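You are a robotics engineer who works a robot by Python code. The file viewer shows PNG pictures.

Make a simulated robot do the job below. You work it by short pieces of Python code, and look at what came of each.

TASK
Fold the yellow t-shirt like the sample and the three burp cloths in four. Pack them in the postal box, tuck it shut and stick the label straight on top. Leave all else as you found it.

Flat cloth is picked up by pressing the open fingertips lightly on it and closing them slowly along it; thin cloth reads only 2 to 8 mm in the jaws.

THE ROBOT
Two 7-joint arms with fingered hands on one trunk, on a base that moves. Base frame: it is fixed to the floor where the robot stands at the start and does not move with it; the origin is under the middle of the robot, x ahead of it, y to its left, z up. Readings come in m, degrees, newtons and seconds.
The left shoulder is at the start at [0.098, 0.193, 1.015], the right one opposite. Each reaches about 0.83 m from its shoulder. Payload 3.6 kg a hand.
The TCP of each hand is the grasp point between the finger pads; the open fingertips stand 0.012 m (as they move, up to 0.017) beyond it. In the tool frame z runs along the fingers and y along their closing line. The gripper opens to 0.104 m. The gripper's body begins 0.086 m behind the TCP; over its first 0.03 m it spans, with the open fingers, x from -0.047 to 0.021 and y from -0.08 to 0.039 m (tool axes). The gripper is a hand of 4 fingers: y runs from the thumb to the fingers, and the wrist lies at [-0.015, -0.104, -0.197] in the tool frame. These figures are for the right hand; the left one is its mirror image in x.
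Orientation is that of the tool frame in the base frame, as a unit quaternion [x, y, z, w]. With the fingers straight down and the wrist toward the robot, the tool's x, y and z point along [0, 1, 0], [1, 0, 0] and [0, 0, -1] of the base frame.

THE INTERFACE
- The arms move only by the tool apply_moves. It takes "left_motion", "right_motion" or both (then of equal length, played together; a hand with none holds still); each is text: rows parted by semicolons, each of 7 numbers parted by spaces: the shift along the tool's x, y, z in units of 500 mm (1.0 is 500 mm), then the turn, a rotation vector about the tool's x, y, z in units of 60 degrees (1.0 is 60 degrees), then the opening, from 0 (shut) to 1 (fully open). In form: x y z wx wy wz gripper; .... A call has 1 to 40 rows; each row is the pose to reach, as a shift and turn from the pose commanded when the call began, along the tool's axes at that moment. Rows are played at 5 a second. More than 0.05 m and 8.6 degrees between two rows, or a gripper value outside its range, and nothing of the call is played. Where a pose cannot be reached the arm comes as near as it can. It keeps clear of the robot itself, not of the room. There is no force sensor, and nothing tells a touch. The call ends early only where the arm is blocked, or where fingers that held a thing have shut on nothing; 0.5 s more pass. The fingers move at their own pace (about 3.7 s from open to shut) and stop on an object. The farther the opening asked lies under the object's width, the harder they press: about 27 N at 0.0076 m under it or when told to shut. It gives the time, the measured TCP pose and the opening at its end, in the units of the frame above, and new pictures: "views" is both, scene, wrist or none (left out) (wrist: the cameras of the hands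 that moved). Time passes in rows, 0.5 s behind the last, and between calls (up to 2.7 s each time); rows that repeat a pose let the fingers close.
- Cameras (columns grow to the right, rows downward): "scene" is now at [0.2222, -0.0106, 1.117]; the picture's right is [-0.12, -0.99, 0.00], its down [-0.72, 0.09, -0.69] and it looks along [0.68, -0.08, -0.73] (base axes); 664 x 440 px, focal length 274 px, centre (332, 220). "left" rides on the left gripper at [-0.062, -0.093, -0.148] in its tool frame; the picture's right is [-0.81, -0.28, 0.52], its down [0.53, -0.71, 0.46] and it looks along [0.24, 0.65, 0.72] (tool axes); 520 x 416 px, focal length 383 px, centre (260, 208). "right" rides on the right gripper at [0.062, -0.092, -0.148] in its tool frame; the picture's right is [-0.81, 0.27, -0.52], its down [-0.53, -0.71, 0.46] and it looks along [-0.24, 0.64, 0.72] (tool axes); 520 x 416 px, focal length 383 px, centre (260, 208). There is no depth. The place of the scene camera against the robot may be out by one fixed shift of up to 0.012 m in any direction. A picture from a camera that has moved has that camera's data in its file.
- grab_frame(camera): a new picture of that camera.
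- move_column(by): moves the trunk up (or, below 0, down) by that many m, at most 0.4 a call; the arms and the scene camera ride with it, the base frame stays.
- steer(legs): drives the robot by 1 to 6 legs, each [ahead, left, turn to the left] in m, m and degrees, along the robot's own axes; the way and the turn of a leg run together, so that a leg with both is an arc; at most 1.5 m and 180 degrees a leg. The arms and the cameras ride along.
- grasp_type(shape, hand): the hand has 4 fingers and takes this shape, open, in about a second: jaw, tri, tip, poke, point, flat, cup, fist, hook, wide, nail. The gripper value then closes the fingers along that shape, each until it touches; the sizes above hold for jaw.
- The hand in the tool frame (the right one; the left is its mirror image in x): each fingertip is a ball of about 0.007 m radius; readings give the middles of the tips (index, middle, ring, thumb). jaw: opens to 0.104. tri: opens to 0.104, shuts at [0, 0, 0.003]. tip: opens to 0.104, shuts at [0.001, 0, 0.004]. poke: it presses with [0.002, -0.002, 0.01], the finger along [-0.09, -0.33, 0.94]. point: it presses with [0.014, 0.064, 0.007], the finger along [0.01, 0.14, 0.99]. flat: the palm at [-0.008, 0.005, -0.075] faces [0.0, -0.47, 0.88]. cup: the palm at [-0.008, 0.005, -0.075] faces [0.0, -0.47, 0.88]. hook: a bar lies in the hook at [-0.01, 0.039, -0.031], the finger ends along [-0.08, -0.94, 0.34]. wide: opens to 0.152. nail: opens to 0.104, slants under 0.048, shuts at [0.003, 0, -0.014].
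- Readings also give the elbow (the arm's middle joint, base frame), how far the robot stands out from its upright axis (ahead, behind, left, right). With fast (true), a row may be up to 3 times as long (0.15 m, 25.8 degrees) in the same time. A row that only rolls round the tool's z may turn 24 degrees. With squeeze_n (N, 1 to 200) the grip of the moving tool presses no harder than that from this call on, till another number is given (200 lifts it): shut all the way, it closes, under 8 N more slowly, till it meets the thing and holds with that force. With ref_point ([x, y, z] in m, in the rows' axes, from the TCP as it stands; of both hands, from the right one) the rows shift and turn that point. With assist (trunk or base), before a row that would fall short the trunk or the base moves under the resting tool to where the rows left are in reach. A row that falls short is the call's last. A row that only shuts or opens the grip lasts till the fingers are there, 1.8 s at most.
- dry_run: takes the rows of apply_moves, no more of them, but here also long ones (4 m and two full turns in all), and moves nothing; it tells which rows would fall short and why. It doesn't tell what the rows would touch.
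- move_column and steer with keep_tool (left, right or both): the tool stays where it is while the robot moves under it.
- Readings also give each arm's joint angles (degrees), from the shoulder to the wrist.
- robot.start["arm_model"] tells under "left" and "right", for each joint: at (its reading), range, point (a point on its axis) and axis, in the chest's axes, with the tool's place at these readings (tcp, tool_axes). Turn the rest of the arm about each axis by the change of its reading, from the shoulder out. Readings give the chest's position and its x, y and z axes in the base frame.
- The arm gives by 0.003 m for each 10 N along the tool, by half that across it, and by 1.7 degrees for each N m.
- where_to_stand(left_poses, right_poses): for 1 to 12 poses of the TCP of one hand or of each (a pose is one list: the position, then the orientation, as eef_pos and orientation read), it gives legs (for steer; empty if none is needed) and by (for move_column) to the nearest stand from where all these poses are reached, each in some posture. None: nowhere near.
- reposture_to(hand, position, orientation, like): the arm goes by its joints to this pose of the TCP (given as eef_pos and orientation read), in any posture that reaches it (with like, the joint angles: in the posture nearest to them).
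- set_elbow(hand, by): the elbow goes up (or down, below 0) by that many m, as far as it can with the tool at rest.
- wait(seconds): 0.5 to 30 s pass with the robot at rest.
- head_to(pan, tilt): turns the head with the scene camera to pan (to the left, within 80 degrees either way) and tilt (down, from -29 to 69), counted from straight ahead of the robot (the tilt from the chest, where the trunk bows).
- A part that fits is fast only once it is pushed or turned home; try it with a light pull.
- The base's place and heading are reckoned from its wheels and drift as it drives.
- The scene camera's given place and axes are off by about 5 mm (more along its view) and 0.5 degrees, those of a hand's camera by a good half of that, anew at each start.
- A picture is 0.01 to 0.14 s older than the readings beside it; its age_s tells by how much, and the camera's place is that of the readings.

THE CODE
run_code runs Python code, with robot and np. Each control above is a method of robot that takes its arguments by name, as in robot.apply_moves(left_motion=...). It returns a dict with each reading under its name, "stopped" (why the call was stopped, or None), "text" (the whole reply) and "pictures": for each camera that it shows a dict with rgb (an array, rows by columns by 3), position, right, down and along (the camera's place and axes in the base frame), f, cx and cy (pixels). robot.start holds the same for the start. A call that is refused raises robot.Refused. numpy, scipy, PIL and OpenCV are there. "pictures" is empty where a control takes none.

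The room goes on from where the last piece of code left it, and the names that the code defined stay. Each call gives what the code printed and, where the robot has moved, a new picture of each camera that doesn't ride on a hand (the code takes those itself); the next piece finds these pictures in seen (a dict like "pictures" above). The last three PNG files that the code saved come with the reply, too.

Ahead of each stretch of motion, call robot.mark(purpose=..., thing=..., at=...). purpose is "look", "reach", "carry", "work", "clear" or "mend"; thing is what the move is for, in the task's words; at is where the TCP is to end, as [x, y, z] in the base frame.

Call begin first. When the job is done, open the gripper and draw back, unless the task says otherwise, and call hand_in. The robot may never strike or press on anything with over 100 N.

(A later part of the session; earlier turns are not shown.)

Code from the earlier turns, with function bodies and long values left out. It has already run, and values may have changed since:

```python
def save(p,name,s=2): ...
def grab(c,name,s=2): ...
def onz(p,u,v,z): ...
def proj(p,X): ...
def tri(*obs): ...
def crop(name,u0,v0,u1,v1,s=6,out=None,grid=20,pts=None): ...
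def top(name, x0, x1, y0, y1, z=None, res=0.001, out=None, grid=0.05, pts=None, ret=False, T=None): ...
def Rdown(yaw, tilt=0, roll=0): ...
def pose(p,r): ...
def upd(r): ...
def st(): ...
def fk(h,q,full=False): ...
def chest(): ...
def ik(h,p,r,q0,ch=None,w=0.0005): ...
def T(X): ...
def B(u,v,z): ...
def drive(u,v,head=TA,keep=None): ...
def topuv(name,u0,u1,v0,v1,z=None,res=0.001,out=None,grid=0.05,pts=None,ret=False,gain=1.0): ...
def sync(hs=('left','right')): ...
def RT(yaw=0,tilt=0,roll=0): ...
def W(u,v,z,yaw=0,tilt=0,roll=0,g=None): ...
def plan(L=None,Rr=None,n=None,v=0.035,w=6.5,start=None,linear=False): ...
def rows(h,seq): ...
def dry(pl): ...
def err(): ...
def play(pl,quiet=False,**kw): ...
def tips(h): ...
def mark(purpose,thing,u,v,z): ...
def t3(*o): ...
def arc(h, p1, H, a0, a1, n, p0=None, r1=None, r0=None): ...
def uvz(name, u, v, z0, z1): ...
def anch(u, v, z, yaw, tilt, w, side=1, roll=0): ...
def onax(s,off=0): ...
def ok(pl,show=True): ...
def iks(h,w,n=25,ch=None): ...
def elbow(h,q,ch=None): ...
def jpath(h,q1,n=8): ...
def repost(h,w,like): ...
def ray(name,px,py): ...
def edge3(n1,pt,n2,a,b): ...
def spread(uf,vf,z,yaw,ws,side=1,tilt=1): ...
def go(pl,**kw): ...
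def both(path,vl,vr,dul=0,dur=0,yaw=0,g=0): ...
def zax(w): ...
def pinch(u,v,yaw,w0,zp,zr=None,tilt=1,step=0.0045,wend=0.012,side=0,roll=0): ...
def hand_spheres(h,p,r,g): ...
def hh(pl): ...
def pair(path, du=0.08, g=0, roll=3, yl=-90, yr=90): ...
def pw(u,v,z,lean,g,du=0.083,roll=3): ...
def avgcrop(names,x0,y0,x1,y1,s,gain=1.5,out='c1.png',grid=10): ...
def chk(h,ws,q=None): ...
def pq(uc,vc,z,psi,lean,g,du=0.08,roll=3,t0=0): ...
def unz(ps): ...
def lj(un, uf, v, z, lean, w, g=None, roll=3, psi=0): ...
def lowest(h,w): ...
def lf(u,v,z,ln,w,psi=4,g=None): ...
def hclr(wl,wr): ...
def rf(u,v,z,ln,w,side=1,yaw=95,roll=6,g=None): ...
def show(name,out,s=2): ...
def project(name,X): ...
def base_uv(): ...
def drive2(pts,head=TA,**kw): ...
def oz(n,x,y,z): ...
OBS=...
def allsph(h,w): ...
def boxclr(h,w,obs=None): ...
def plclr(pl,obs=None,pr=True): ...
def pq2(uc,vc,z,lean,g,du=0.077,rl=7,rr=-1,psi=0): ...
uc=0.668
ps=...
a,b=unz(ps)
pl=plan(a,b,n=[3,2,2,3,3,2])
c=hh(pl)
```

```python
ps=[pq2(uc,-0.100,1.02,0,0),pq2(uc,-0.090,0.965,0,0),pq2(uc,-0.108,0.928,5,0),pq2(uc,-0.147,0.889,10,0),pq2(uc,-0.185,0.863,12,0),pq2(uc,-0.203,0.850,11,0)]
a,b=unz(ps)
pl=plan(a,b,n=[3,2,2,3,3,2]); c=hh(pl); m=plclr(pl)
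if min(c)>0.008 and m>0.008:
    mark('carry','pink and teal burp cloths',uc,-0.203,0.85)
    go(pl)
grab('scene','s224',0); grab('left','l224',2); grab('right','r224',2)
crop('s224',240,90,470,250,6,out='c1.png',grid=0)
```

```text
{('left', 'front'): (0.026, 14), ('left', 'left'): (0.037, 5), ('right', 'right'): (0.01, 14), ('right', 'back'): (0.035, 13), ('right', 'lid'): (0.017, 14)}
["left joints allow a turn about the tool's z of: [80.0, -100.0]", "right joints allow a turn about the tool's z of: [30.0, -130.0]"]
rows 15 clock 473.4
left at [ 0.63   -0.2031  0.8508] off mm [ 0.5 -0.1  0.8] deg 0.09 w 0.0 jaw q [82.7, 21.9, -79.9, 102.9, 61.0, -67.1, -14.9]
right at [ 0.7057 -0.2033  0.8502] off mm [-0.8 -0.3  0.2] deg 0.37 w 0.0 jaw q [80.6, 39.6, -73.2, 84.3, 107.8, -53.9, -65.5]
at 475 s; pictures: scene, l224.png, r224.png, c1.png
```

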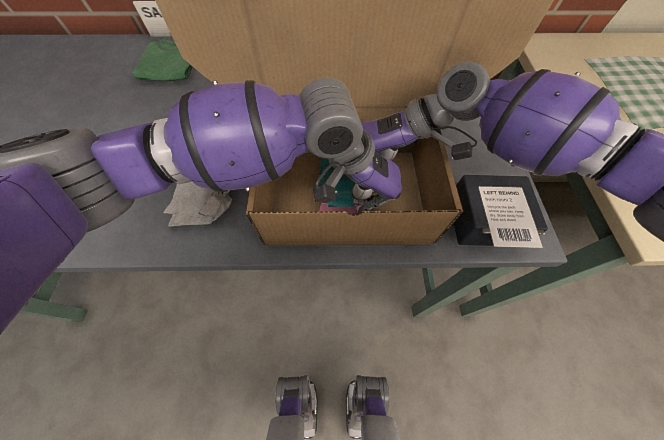

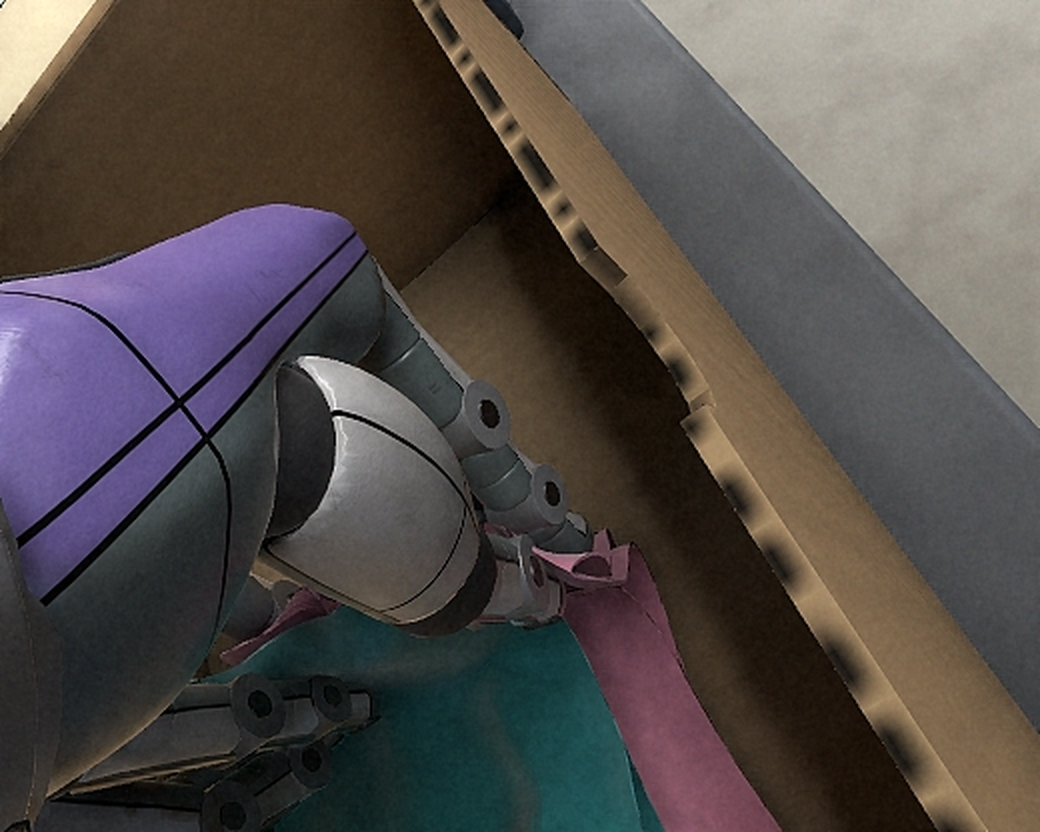

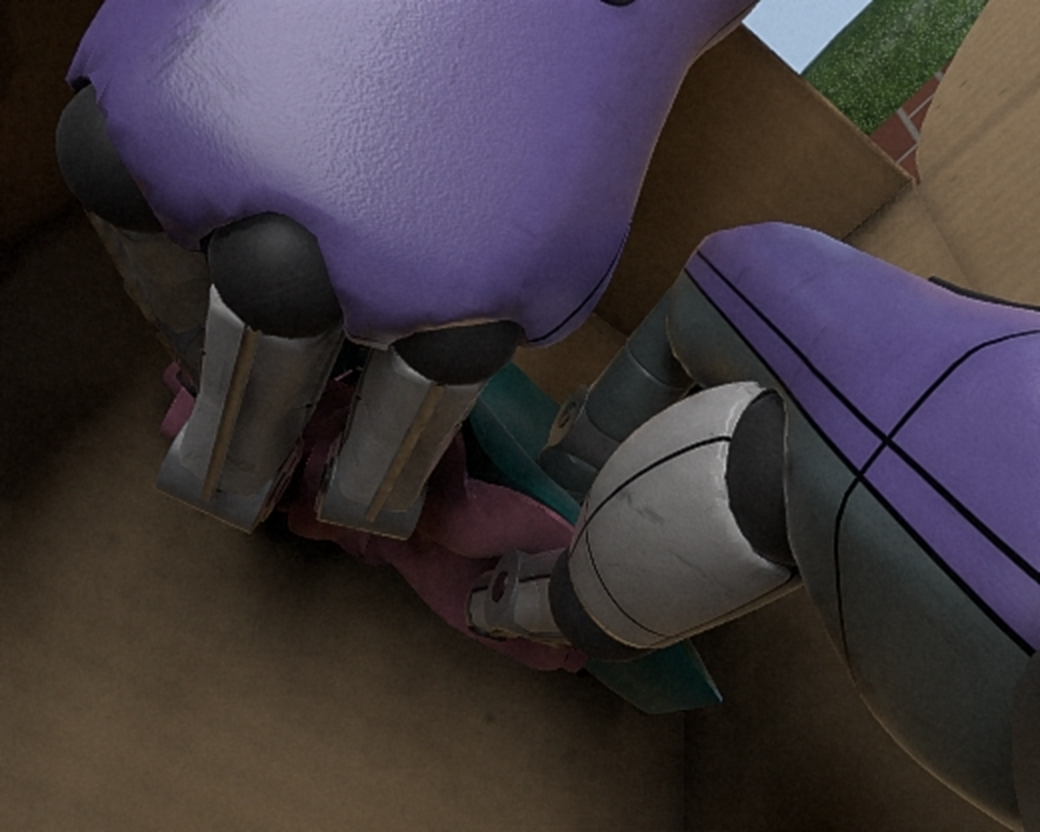

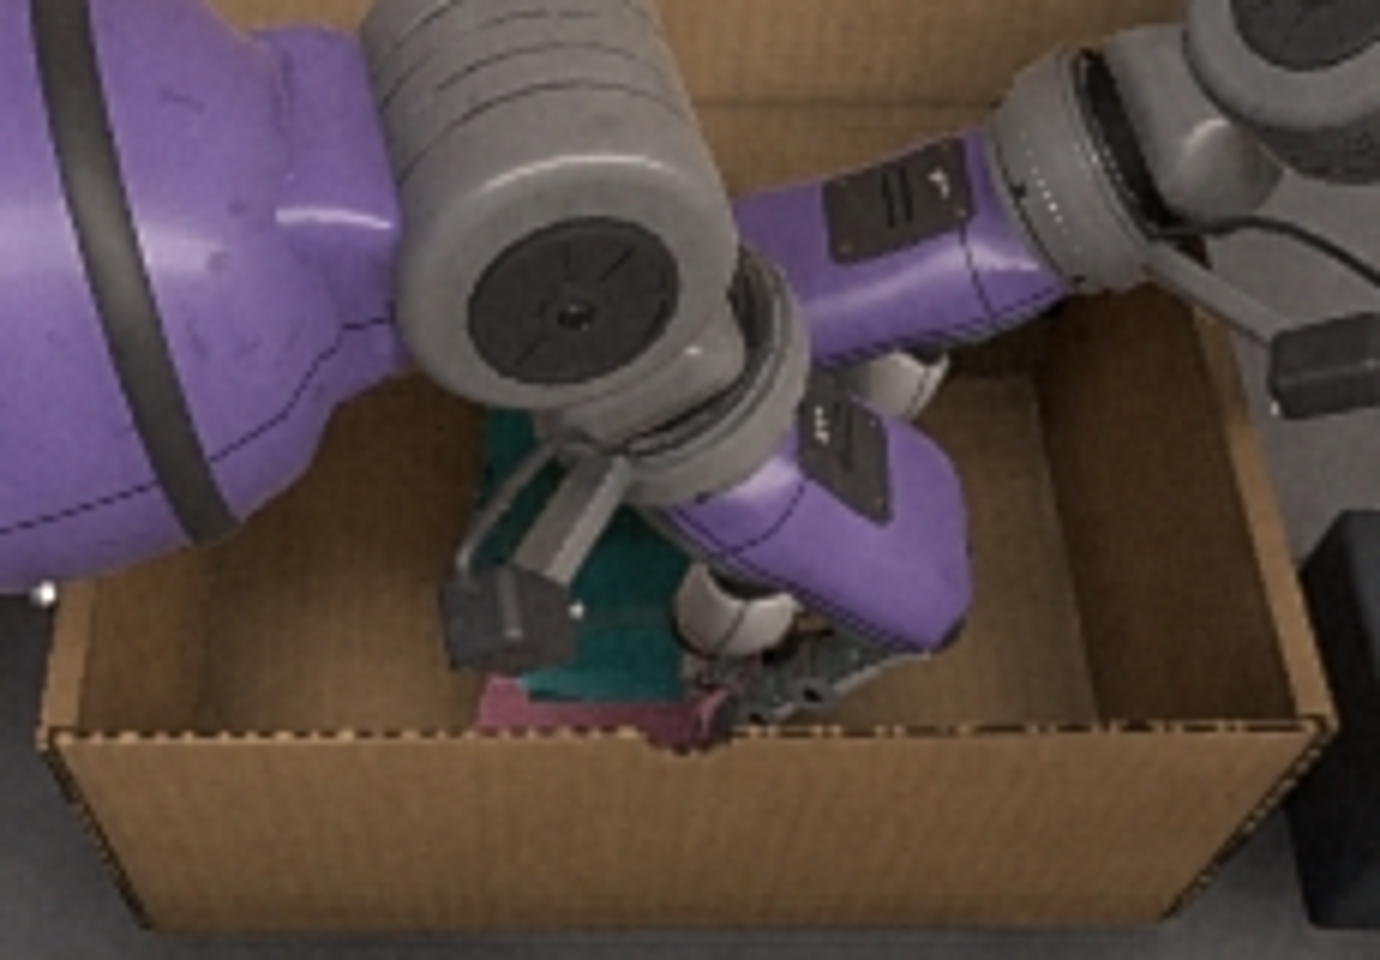

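```python
def lj2(uc,v,z,lean,w,du=0.077,rl=7,rr=-1):
    return anch(uc-du/2,v,z,-90,-lean,w,-1,rl),anch(uc+du/2,v,z,90,lean,w,1,rr)
ps=[lj2(uc,-0.192,0.852,8,0.02),lj2(uc,-0.193,0.852,3,0.04),lj2(uc,-0.197,0.854,-2,0.056),lj2(uc,-0.222,0.858,-8,0.056),lj2(uc,-0.222,0.885,-6,0.056),pq2(uc-0.01,-0.22,0.985,0,0.056)]
a,b=unz(ps)
pl=plan(a,b,n=[3,4,3,3,1,3]); c=hh(pl); m=plclr(pl); print(min(c))
if min(c)>0.008 and m>0.006:
    mark('clear','pink and teal burp cloths',uc-0.01,-0.22,0.985)
    go(pl)
grab('scene','s225',0); grab('left','l225',2); grab('right','r225',2)
crop('s225',240,90,470,250,6,out='c1.png',grid=0)
```

```text
{('left', 'front'): (0.024, 11), ('left', 'right'): (0.003, 13), ('right', 'right'): (0.006, 13), ('right', 'back'): (0.035, 0), ('right', 'lid'): (0.017, 1)}
0.01942204232028552
at 477 s; pictures: l225.png, r225.png, c1.png
```

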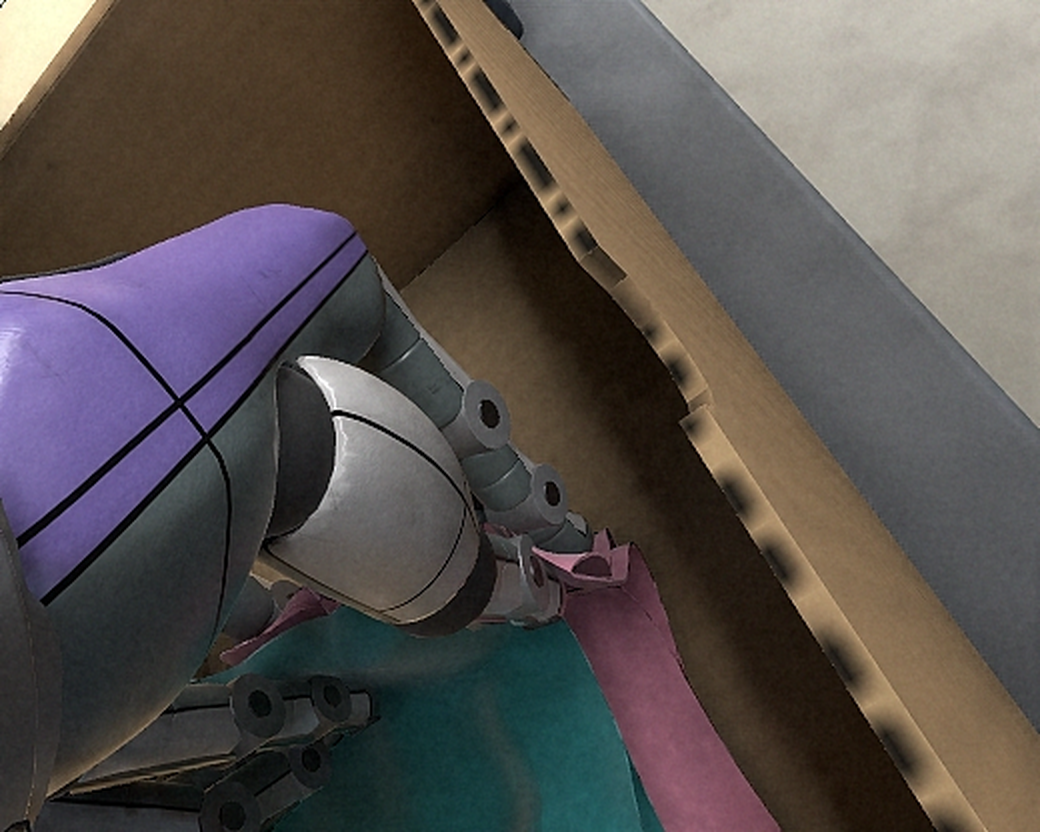

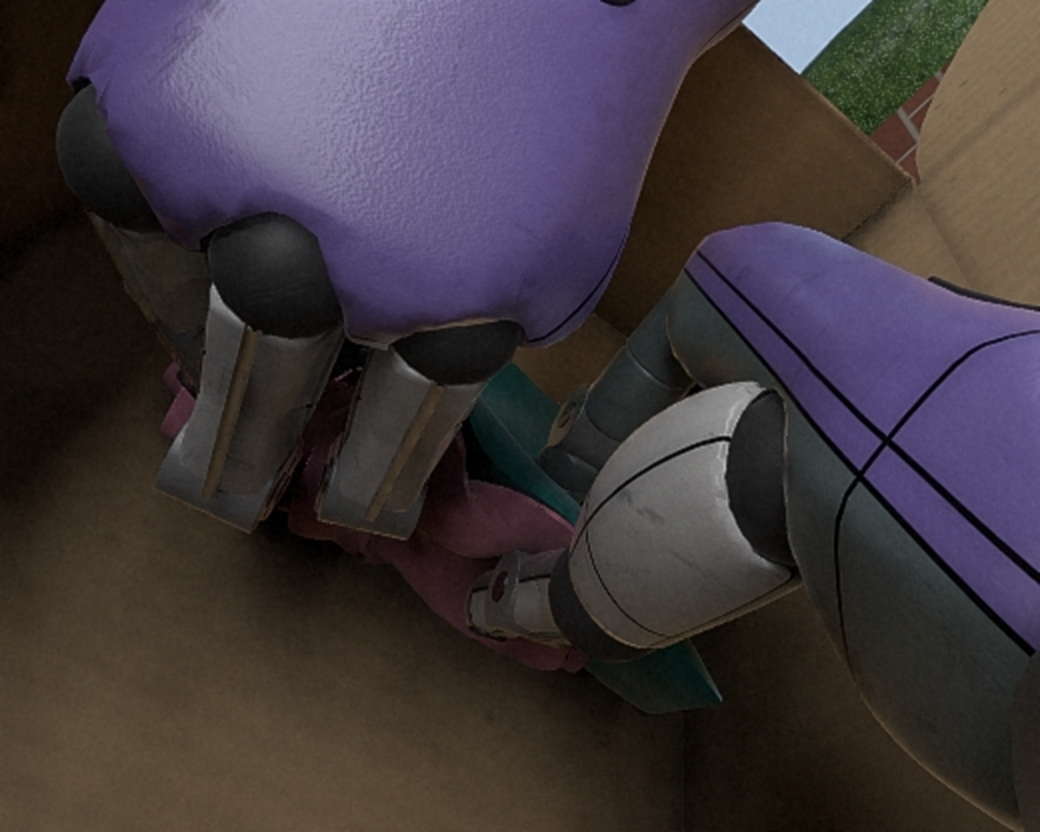

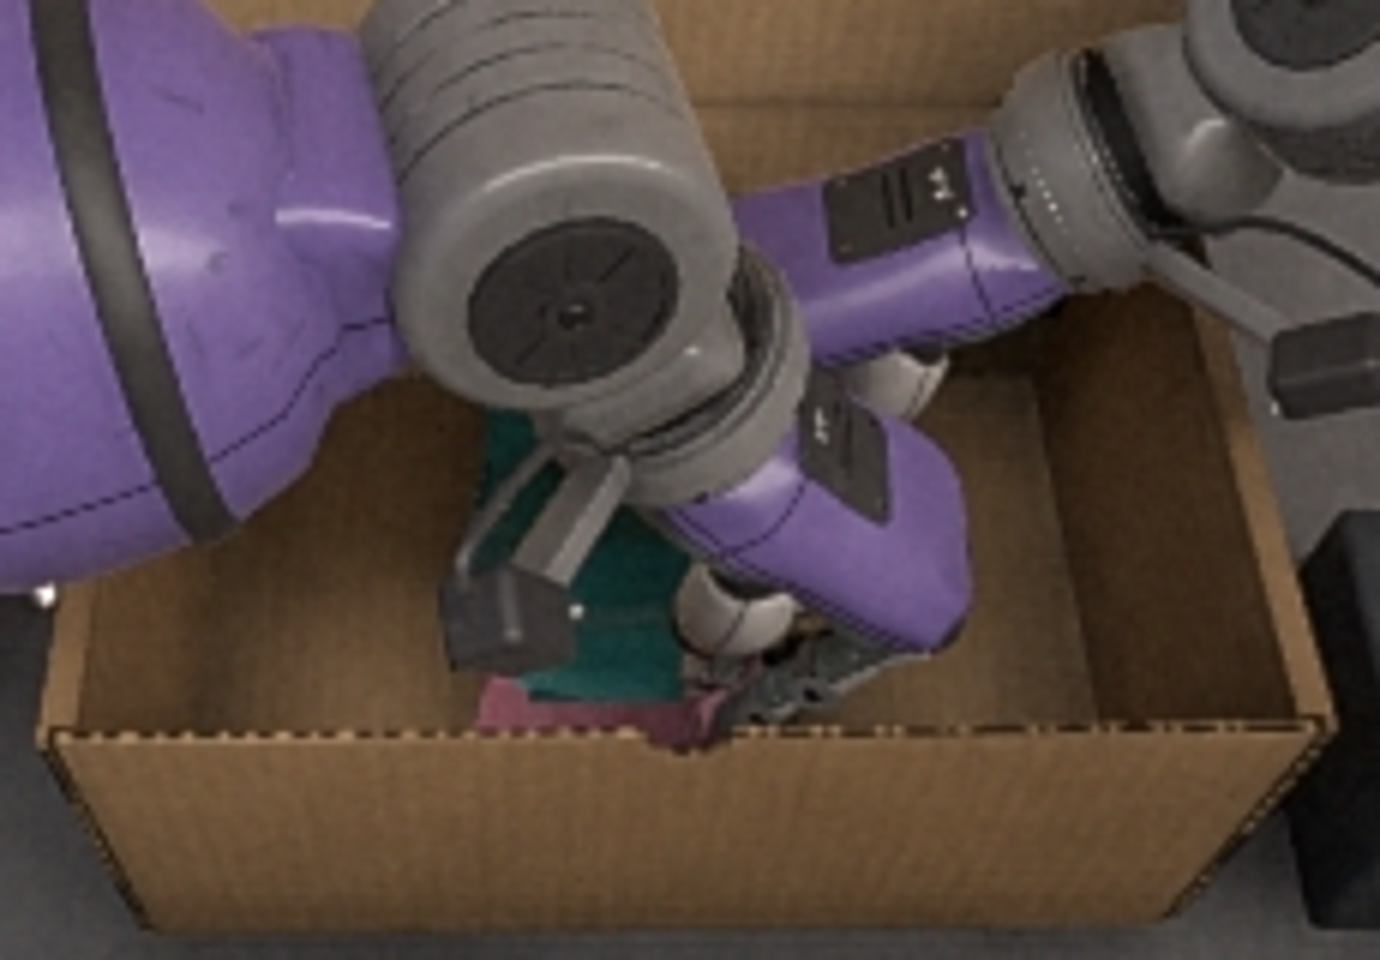

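```python
ps=[lj2(uc,-0.192,0.852,8,0.02),lj2(uc,-0.193,0.852,3,0.04),lj2(uc,-0.197,0.854,-2,0.052),lj2(uc,-0.216,0.858,-8,0.052),lj2(uc,-0.212,0.885,-6,0.052),pq2(uc-0.012,-0.19,1.02,0,0.052)]
a,b=unz(ps)
pl=plan(a,b,n=[3,4,2,2,1,4]); c=hh(pl); m=plclr(pl); print(min(c))
if min(c)>0.008 and m>0.008:
    mark('clear','pink and teal burp cloths',uc-0.012,-0.19,1.02)
    go(pl)
grab('scene','s225',0); grab('left','l225',2); grab('right','r225',2)
crop('s225',240,90,470,250,6,out='c1.png',grid=0)
```

```text
{('left', 'front'): (0.024, 10), ('left', 'right'): (0.015, 10), ('right', 'right'): (0.012, 0), ('right', 'back'): (0.035, 0), ('right', 'lid'): (0.017, 1)}
0.019422042320285604
["left joints allow a turn about the tool's z of: [80.0, -150.0]", "right joints allow a turn about the tool's z of: [80.0, -140.0]"]
rows 16 clock 481.2
left at [ 0.617  -0.1905  1.02  ] off mm [-0.5 -0.5  0. ] deg 0.17 w 0.0517 jaw q [93.4, 30.0, -65.6, 118.4, 78.3, -72.4, -9.0]
right at [ 0.694  -0.1908  1.02  ] off mm [-0.5 -0.8  0. ] deg 0.18 w 0.0517 jaw q [102.2, 39.8, -72.7, 99.0, 102.2, -69.5, -35.7]
at 481 s; pictures: scene, l225.png, r225.png, c1.png
```

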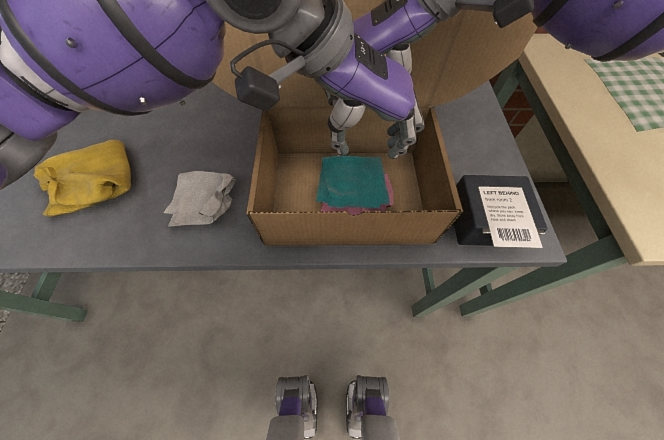

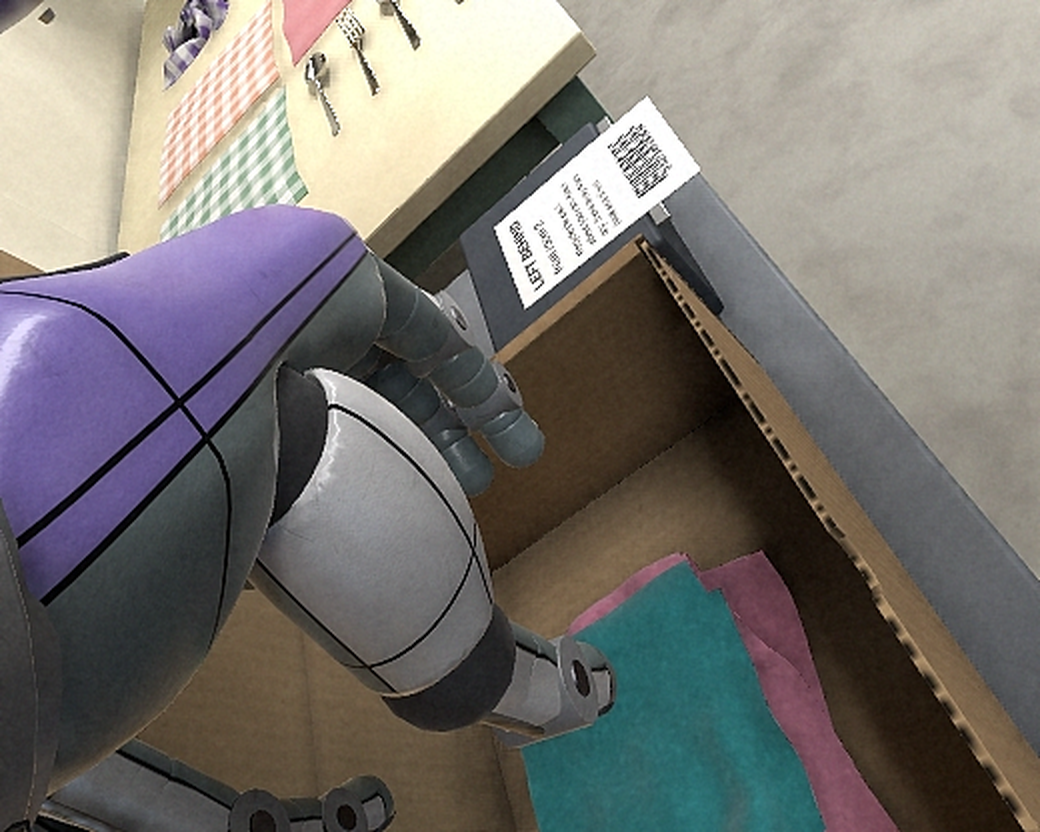

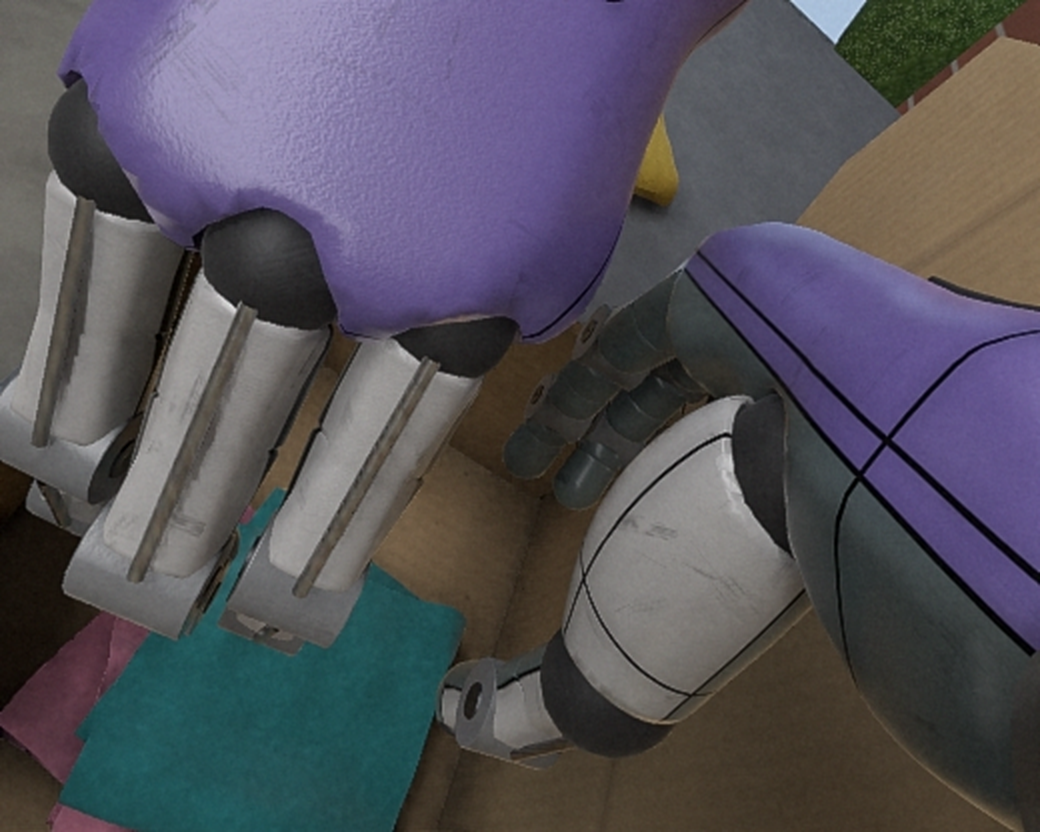

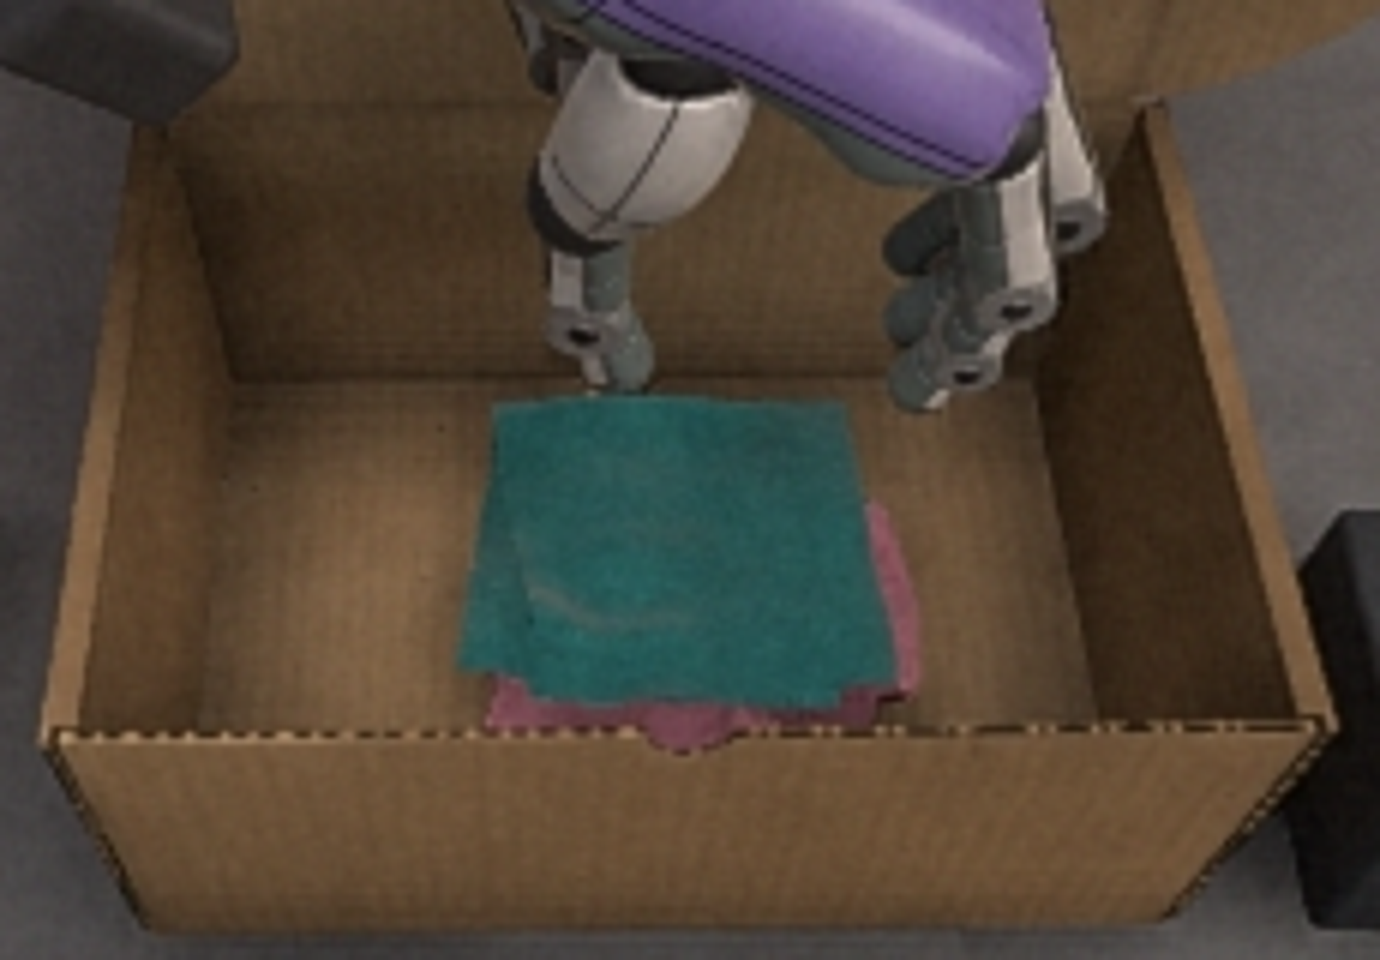

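```python
for i in range(5): grab('scene','s225_%d'%i,0)
avgcrop(['s225_%d'%i for i in range(5)],150,155,255,240,12,1.5,'c1.png',10)
topuv('s225',0.55,0.85,-0.36,0.5,z=0.835,res=0.0006,out='c2.png',gain=1.5)
print(t3(('r225',30,400),('s225',388.5,203.5)), t3(('r225',233,309),('s225',322.5,157.5)), t3(('l225',344,281),('s225',388.5,203.5)))
crop('l222',225,0,345,110,9,out='c3.png',grid=0)
```

```text
(array([ 0.6406, -0.2536,  0.8474]), [0.0011, 0.0011]) (array([ 0.7526, -0.1269,  0.8522]), [0.0009, 0.0009]) (array([ 0.6307, -0.2502,  0.8607]), [0.0013, 0.0013])
at 481 s; pictures: c1.png, c2.png, c3.png
```

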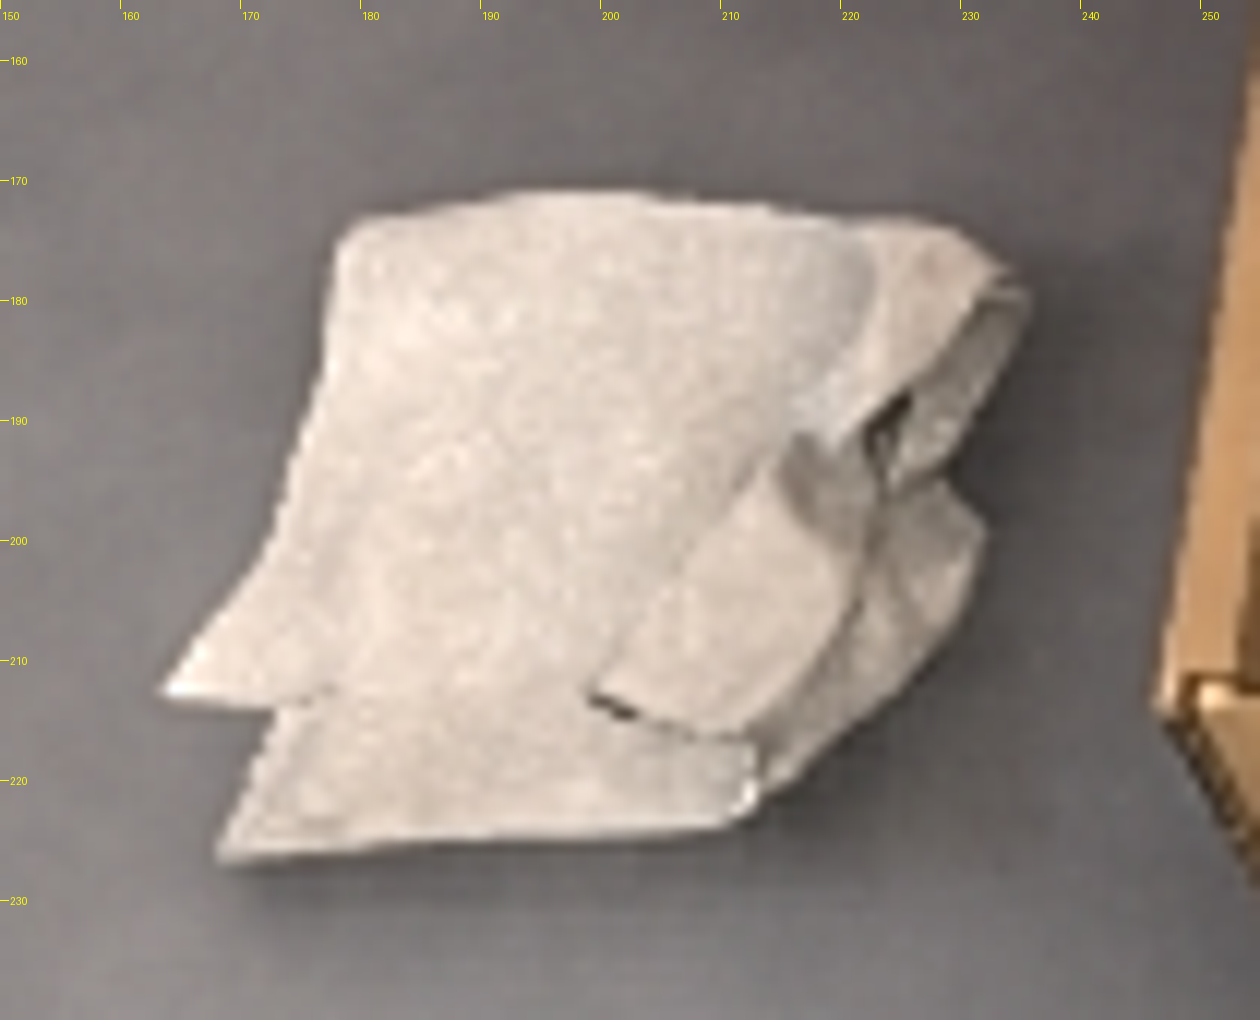

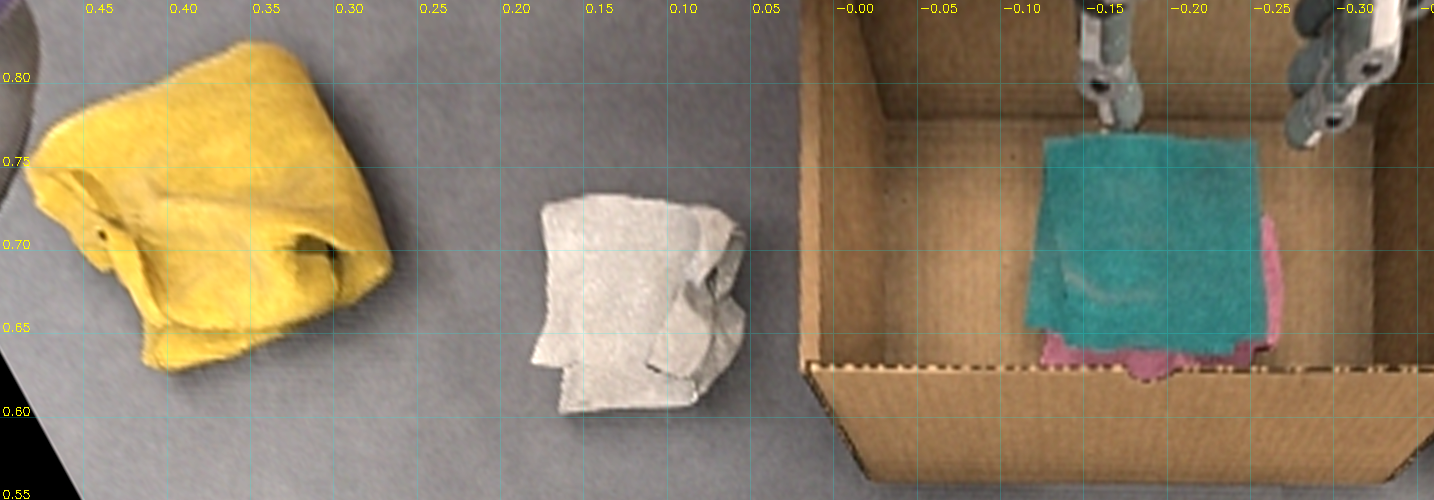

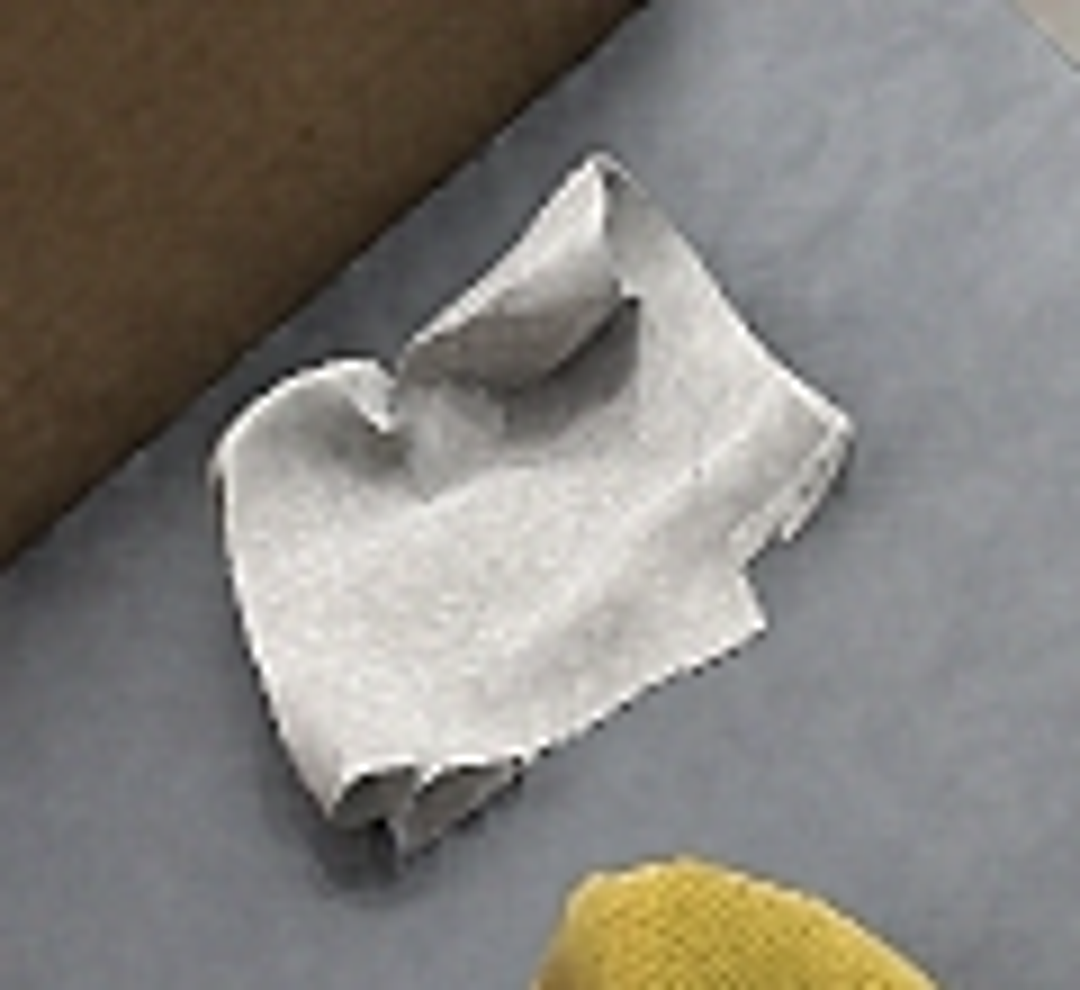

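```python
avgcrop(['s225_%d'%i for i in range(5)],25,130,145,225,10,1.4,'c1.png',10)
topuv('s222',0.58,0.88,0.2,0.52,z=0.84,res=0.0004,out='c2.png',gain=1.3)
crop('l222',235,85,385,230,7,out='c3.png',grid=10)
def lsh(u,v,z,ln,w,yaw=-63.4,roll=0,side=1,g=None):
    x=anch(u,v,z,yaw,-ln,w,side,roll)
    return x if g is None else (x[0],x[1],g)
ws_=[lsh(0.76,0.26,0.93,20,0.09),lsh(0.76,0.26,0.8325,32,0.09),lsh(0.742,0.30,0.8325,32,0.09),lsh(0.742,0.30,0.85,32,0.02),W(0.70,0.36,1.05,-80,0,0),W(0.67,0.1,1.13,-90,0,0),W(0.68,-0.27,1.10,-90,0,0),W(0.68,-0.125,0.885,-90,20,0)]
chk('left',ws_)
```

```text
left [0.738 0.303 0.948] [ 91.  60. -60.  62.  91. -86. -64.] 0.0
left [0.741 0.298 0.86 ] [ 87.  52. -67.  57.  80. -80. -61.] 0.0
left [0.723 0.338 0.86 ] [ 86.  56. -66.  55.  82. -80. -66.] 0.0
left [0.736 0.312 0.859] [ 87.  53. -67.  56.  81. -80. -63.] 0.0
left [0.7  0.36 1.05] [ 104.   59.  -52.   35.  100. -111.  -97.] 0.0
left [0.67 0.1  1.13] [102.  61. -51.  95. 117. -96. -49.] 0.0
left [ 0.68 -0.27  1.1 ] [112.  13. -71.  86.  97. -72. -17.] 0.0
left [ 0.68  -0.125  0.885] [ 72.  40. -63.  93. 106. -52. -61.] 0.0
at 481 s; pictures: c1.png, c2.png, c3.png
```

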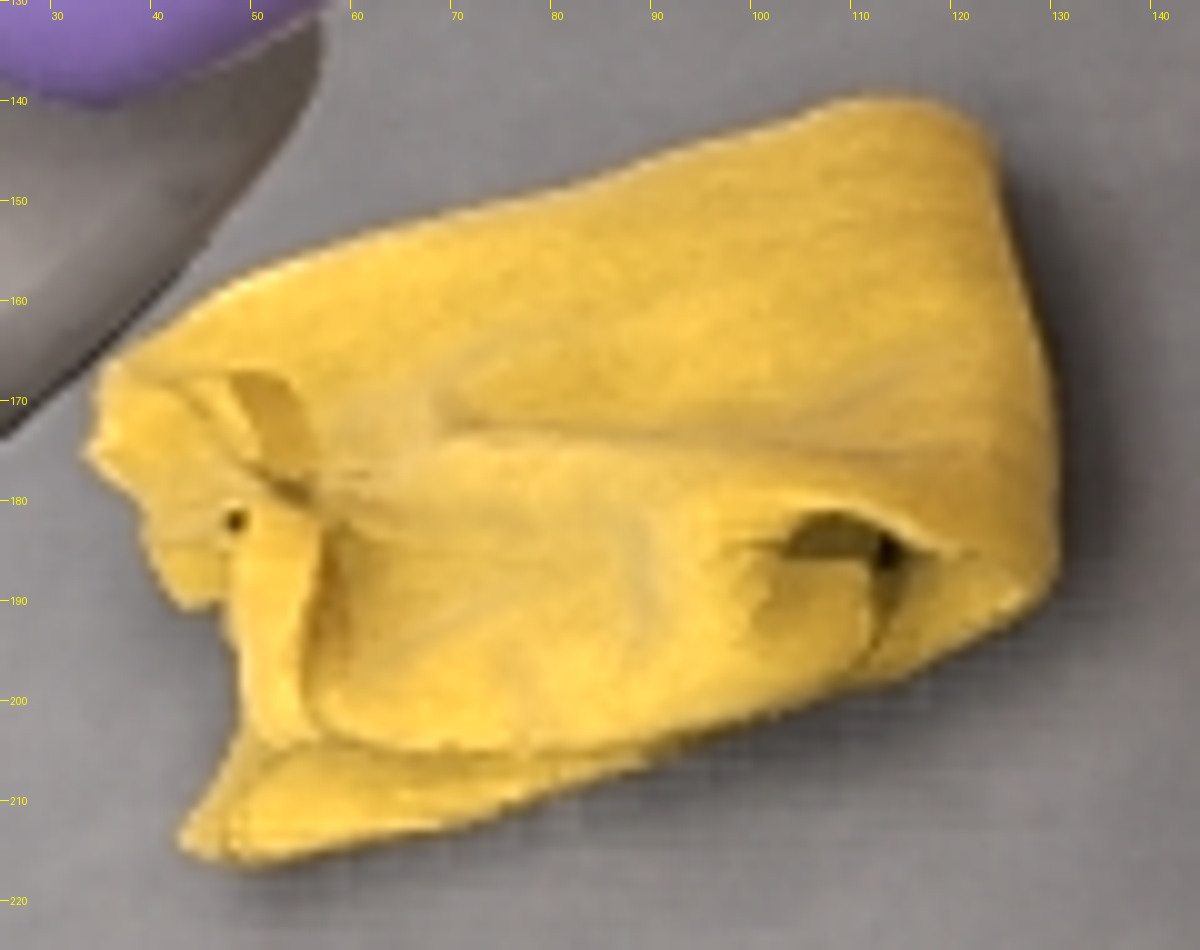

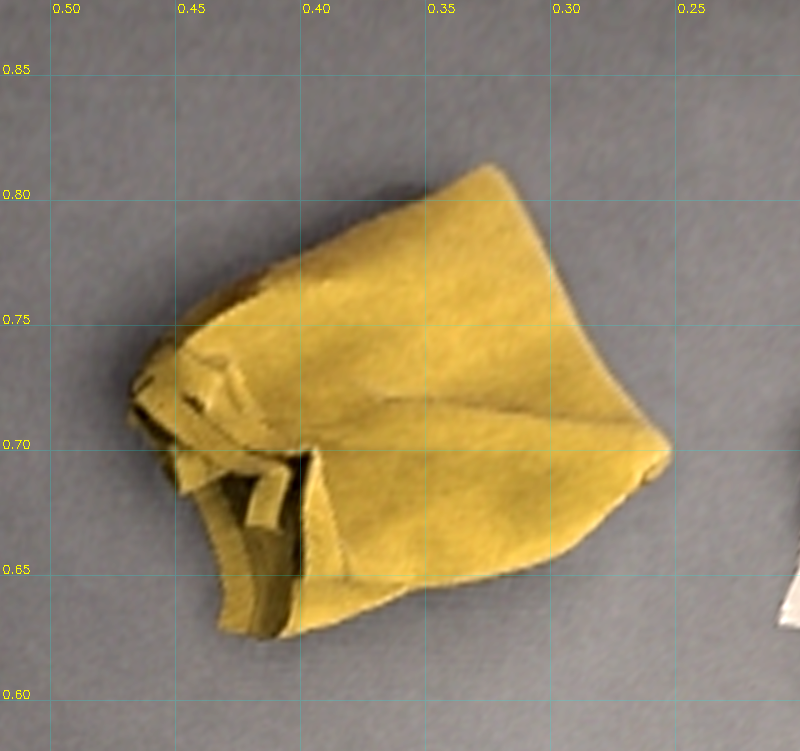

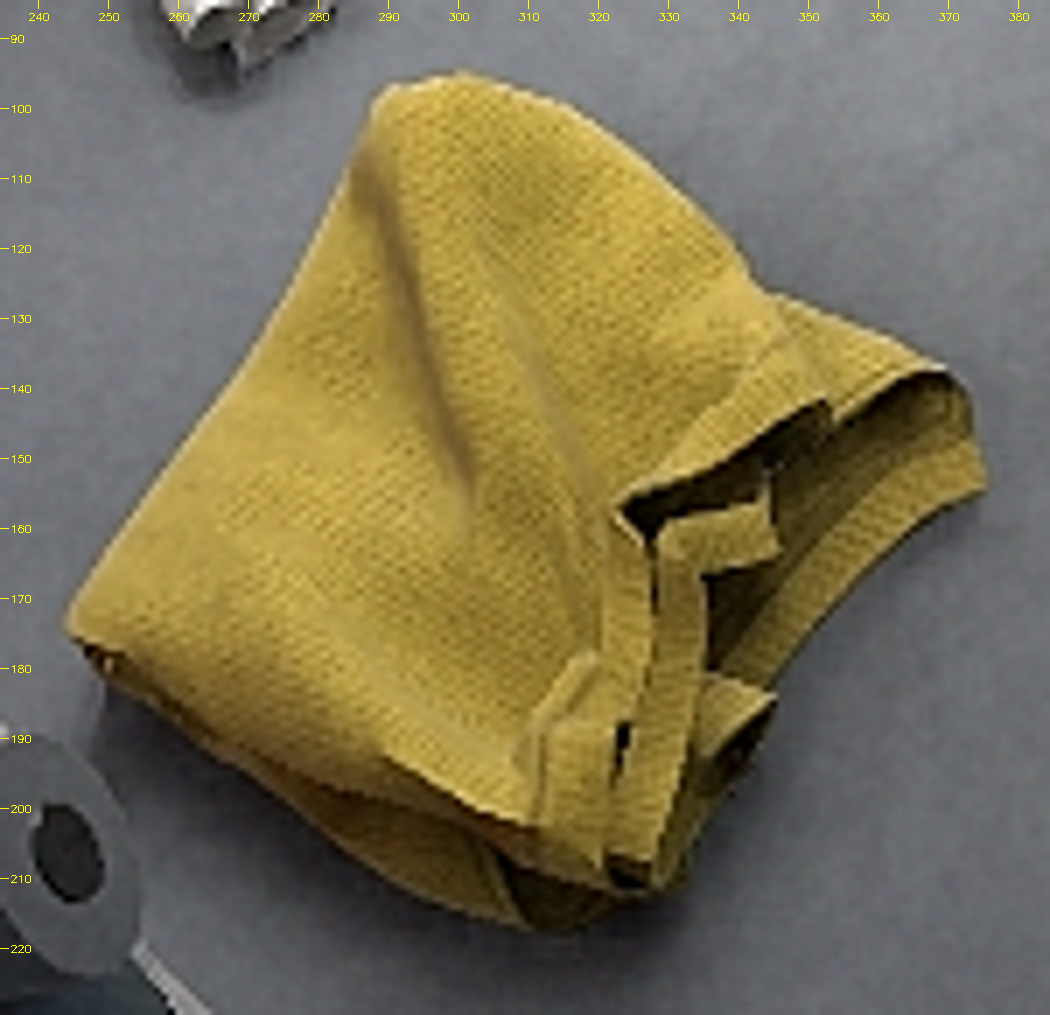

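```python
YS=-61.0; inw=np.array([-np.cos(np.radians(YS)),-np.sin(np.radians(YS))]); C0=np.array([0.748,0.293])
def shp(st_,zt,sf,zf,g=None,roll=0):
    # thumb at st_, fingers at sf (inward from the crease), heights as TCP equivalents
    sep=np.hypot(st_-sf,zt-zf); ln=np.degrees(np.arctan2(zt-zf,st_-sf)); p=C0+inw*st_
    x=anch(p[0],p[1],zt,YS,-ln,sep-0.015,-1,roll)
    return x if g is None else (x[0],x[1],g)
L=[W(0.615,0.02,1.03,-82,-3,4,g=0.055),W(0.68,0.22,0.99,-68,-10,2,g=0.056),shp(0.042,0.925,-0.028,0.91)]
Rr=[W(0.67,-0.34,1.05,75,0,0,g=0.05),W(0.64,-0.45,1.07,60,0,0,g=0.05),W(0.63,-0.48,1.07,55,0,0,g=0.05)]
pl=plan(L,Rr,n=[6,6,4]); c=hh(pl); m=plclr(pl); print(min(c))
if min(c)>0.008 and m>0.008:
    mark('reach','yellow t-shirt',0.745,0.30,0.917)
    go(pl)
grab('scene','s226',2); grab('left','l226',2)
```

```text
{('right', 'lid'): (0.037, 0)}
0.01686779139481135
["left joints allow a turn about the tool's z of: [30.0, -210.0]", "right joints allow a turn about the tool's z of: [190.0, -150.0]"]
rows 16 clock 484.8
left at [0.7456 0.2978 0.9175] off mm [ 0.6 -0.7  0.1] deg 0.54 w 0.0554 jaw q [85.7, 59.8, -56.4, 58.2, 97.2, -80.0, -68.1]
right at [ 0.6303 -0.4809  1.0705] off mm [ 0.3 -0.9  0.5] deg 0.04 w 0.0504 jaw q [97.6, 88.2, -62.7, 108.8, 114.5, -70.0, -36.9]
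at 485 s; pictures: scene, s226.png, l226.png
```

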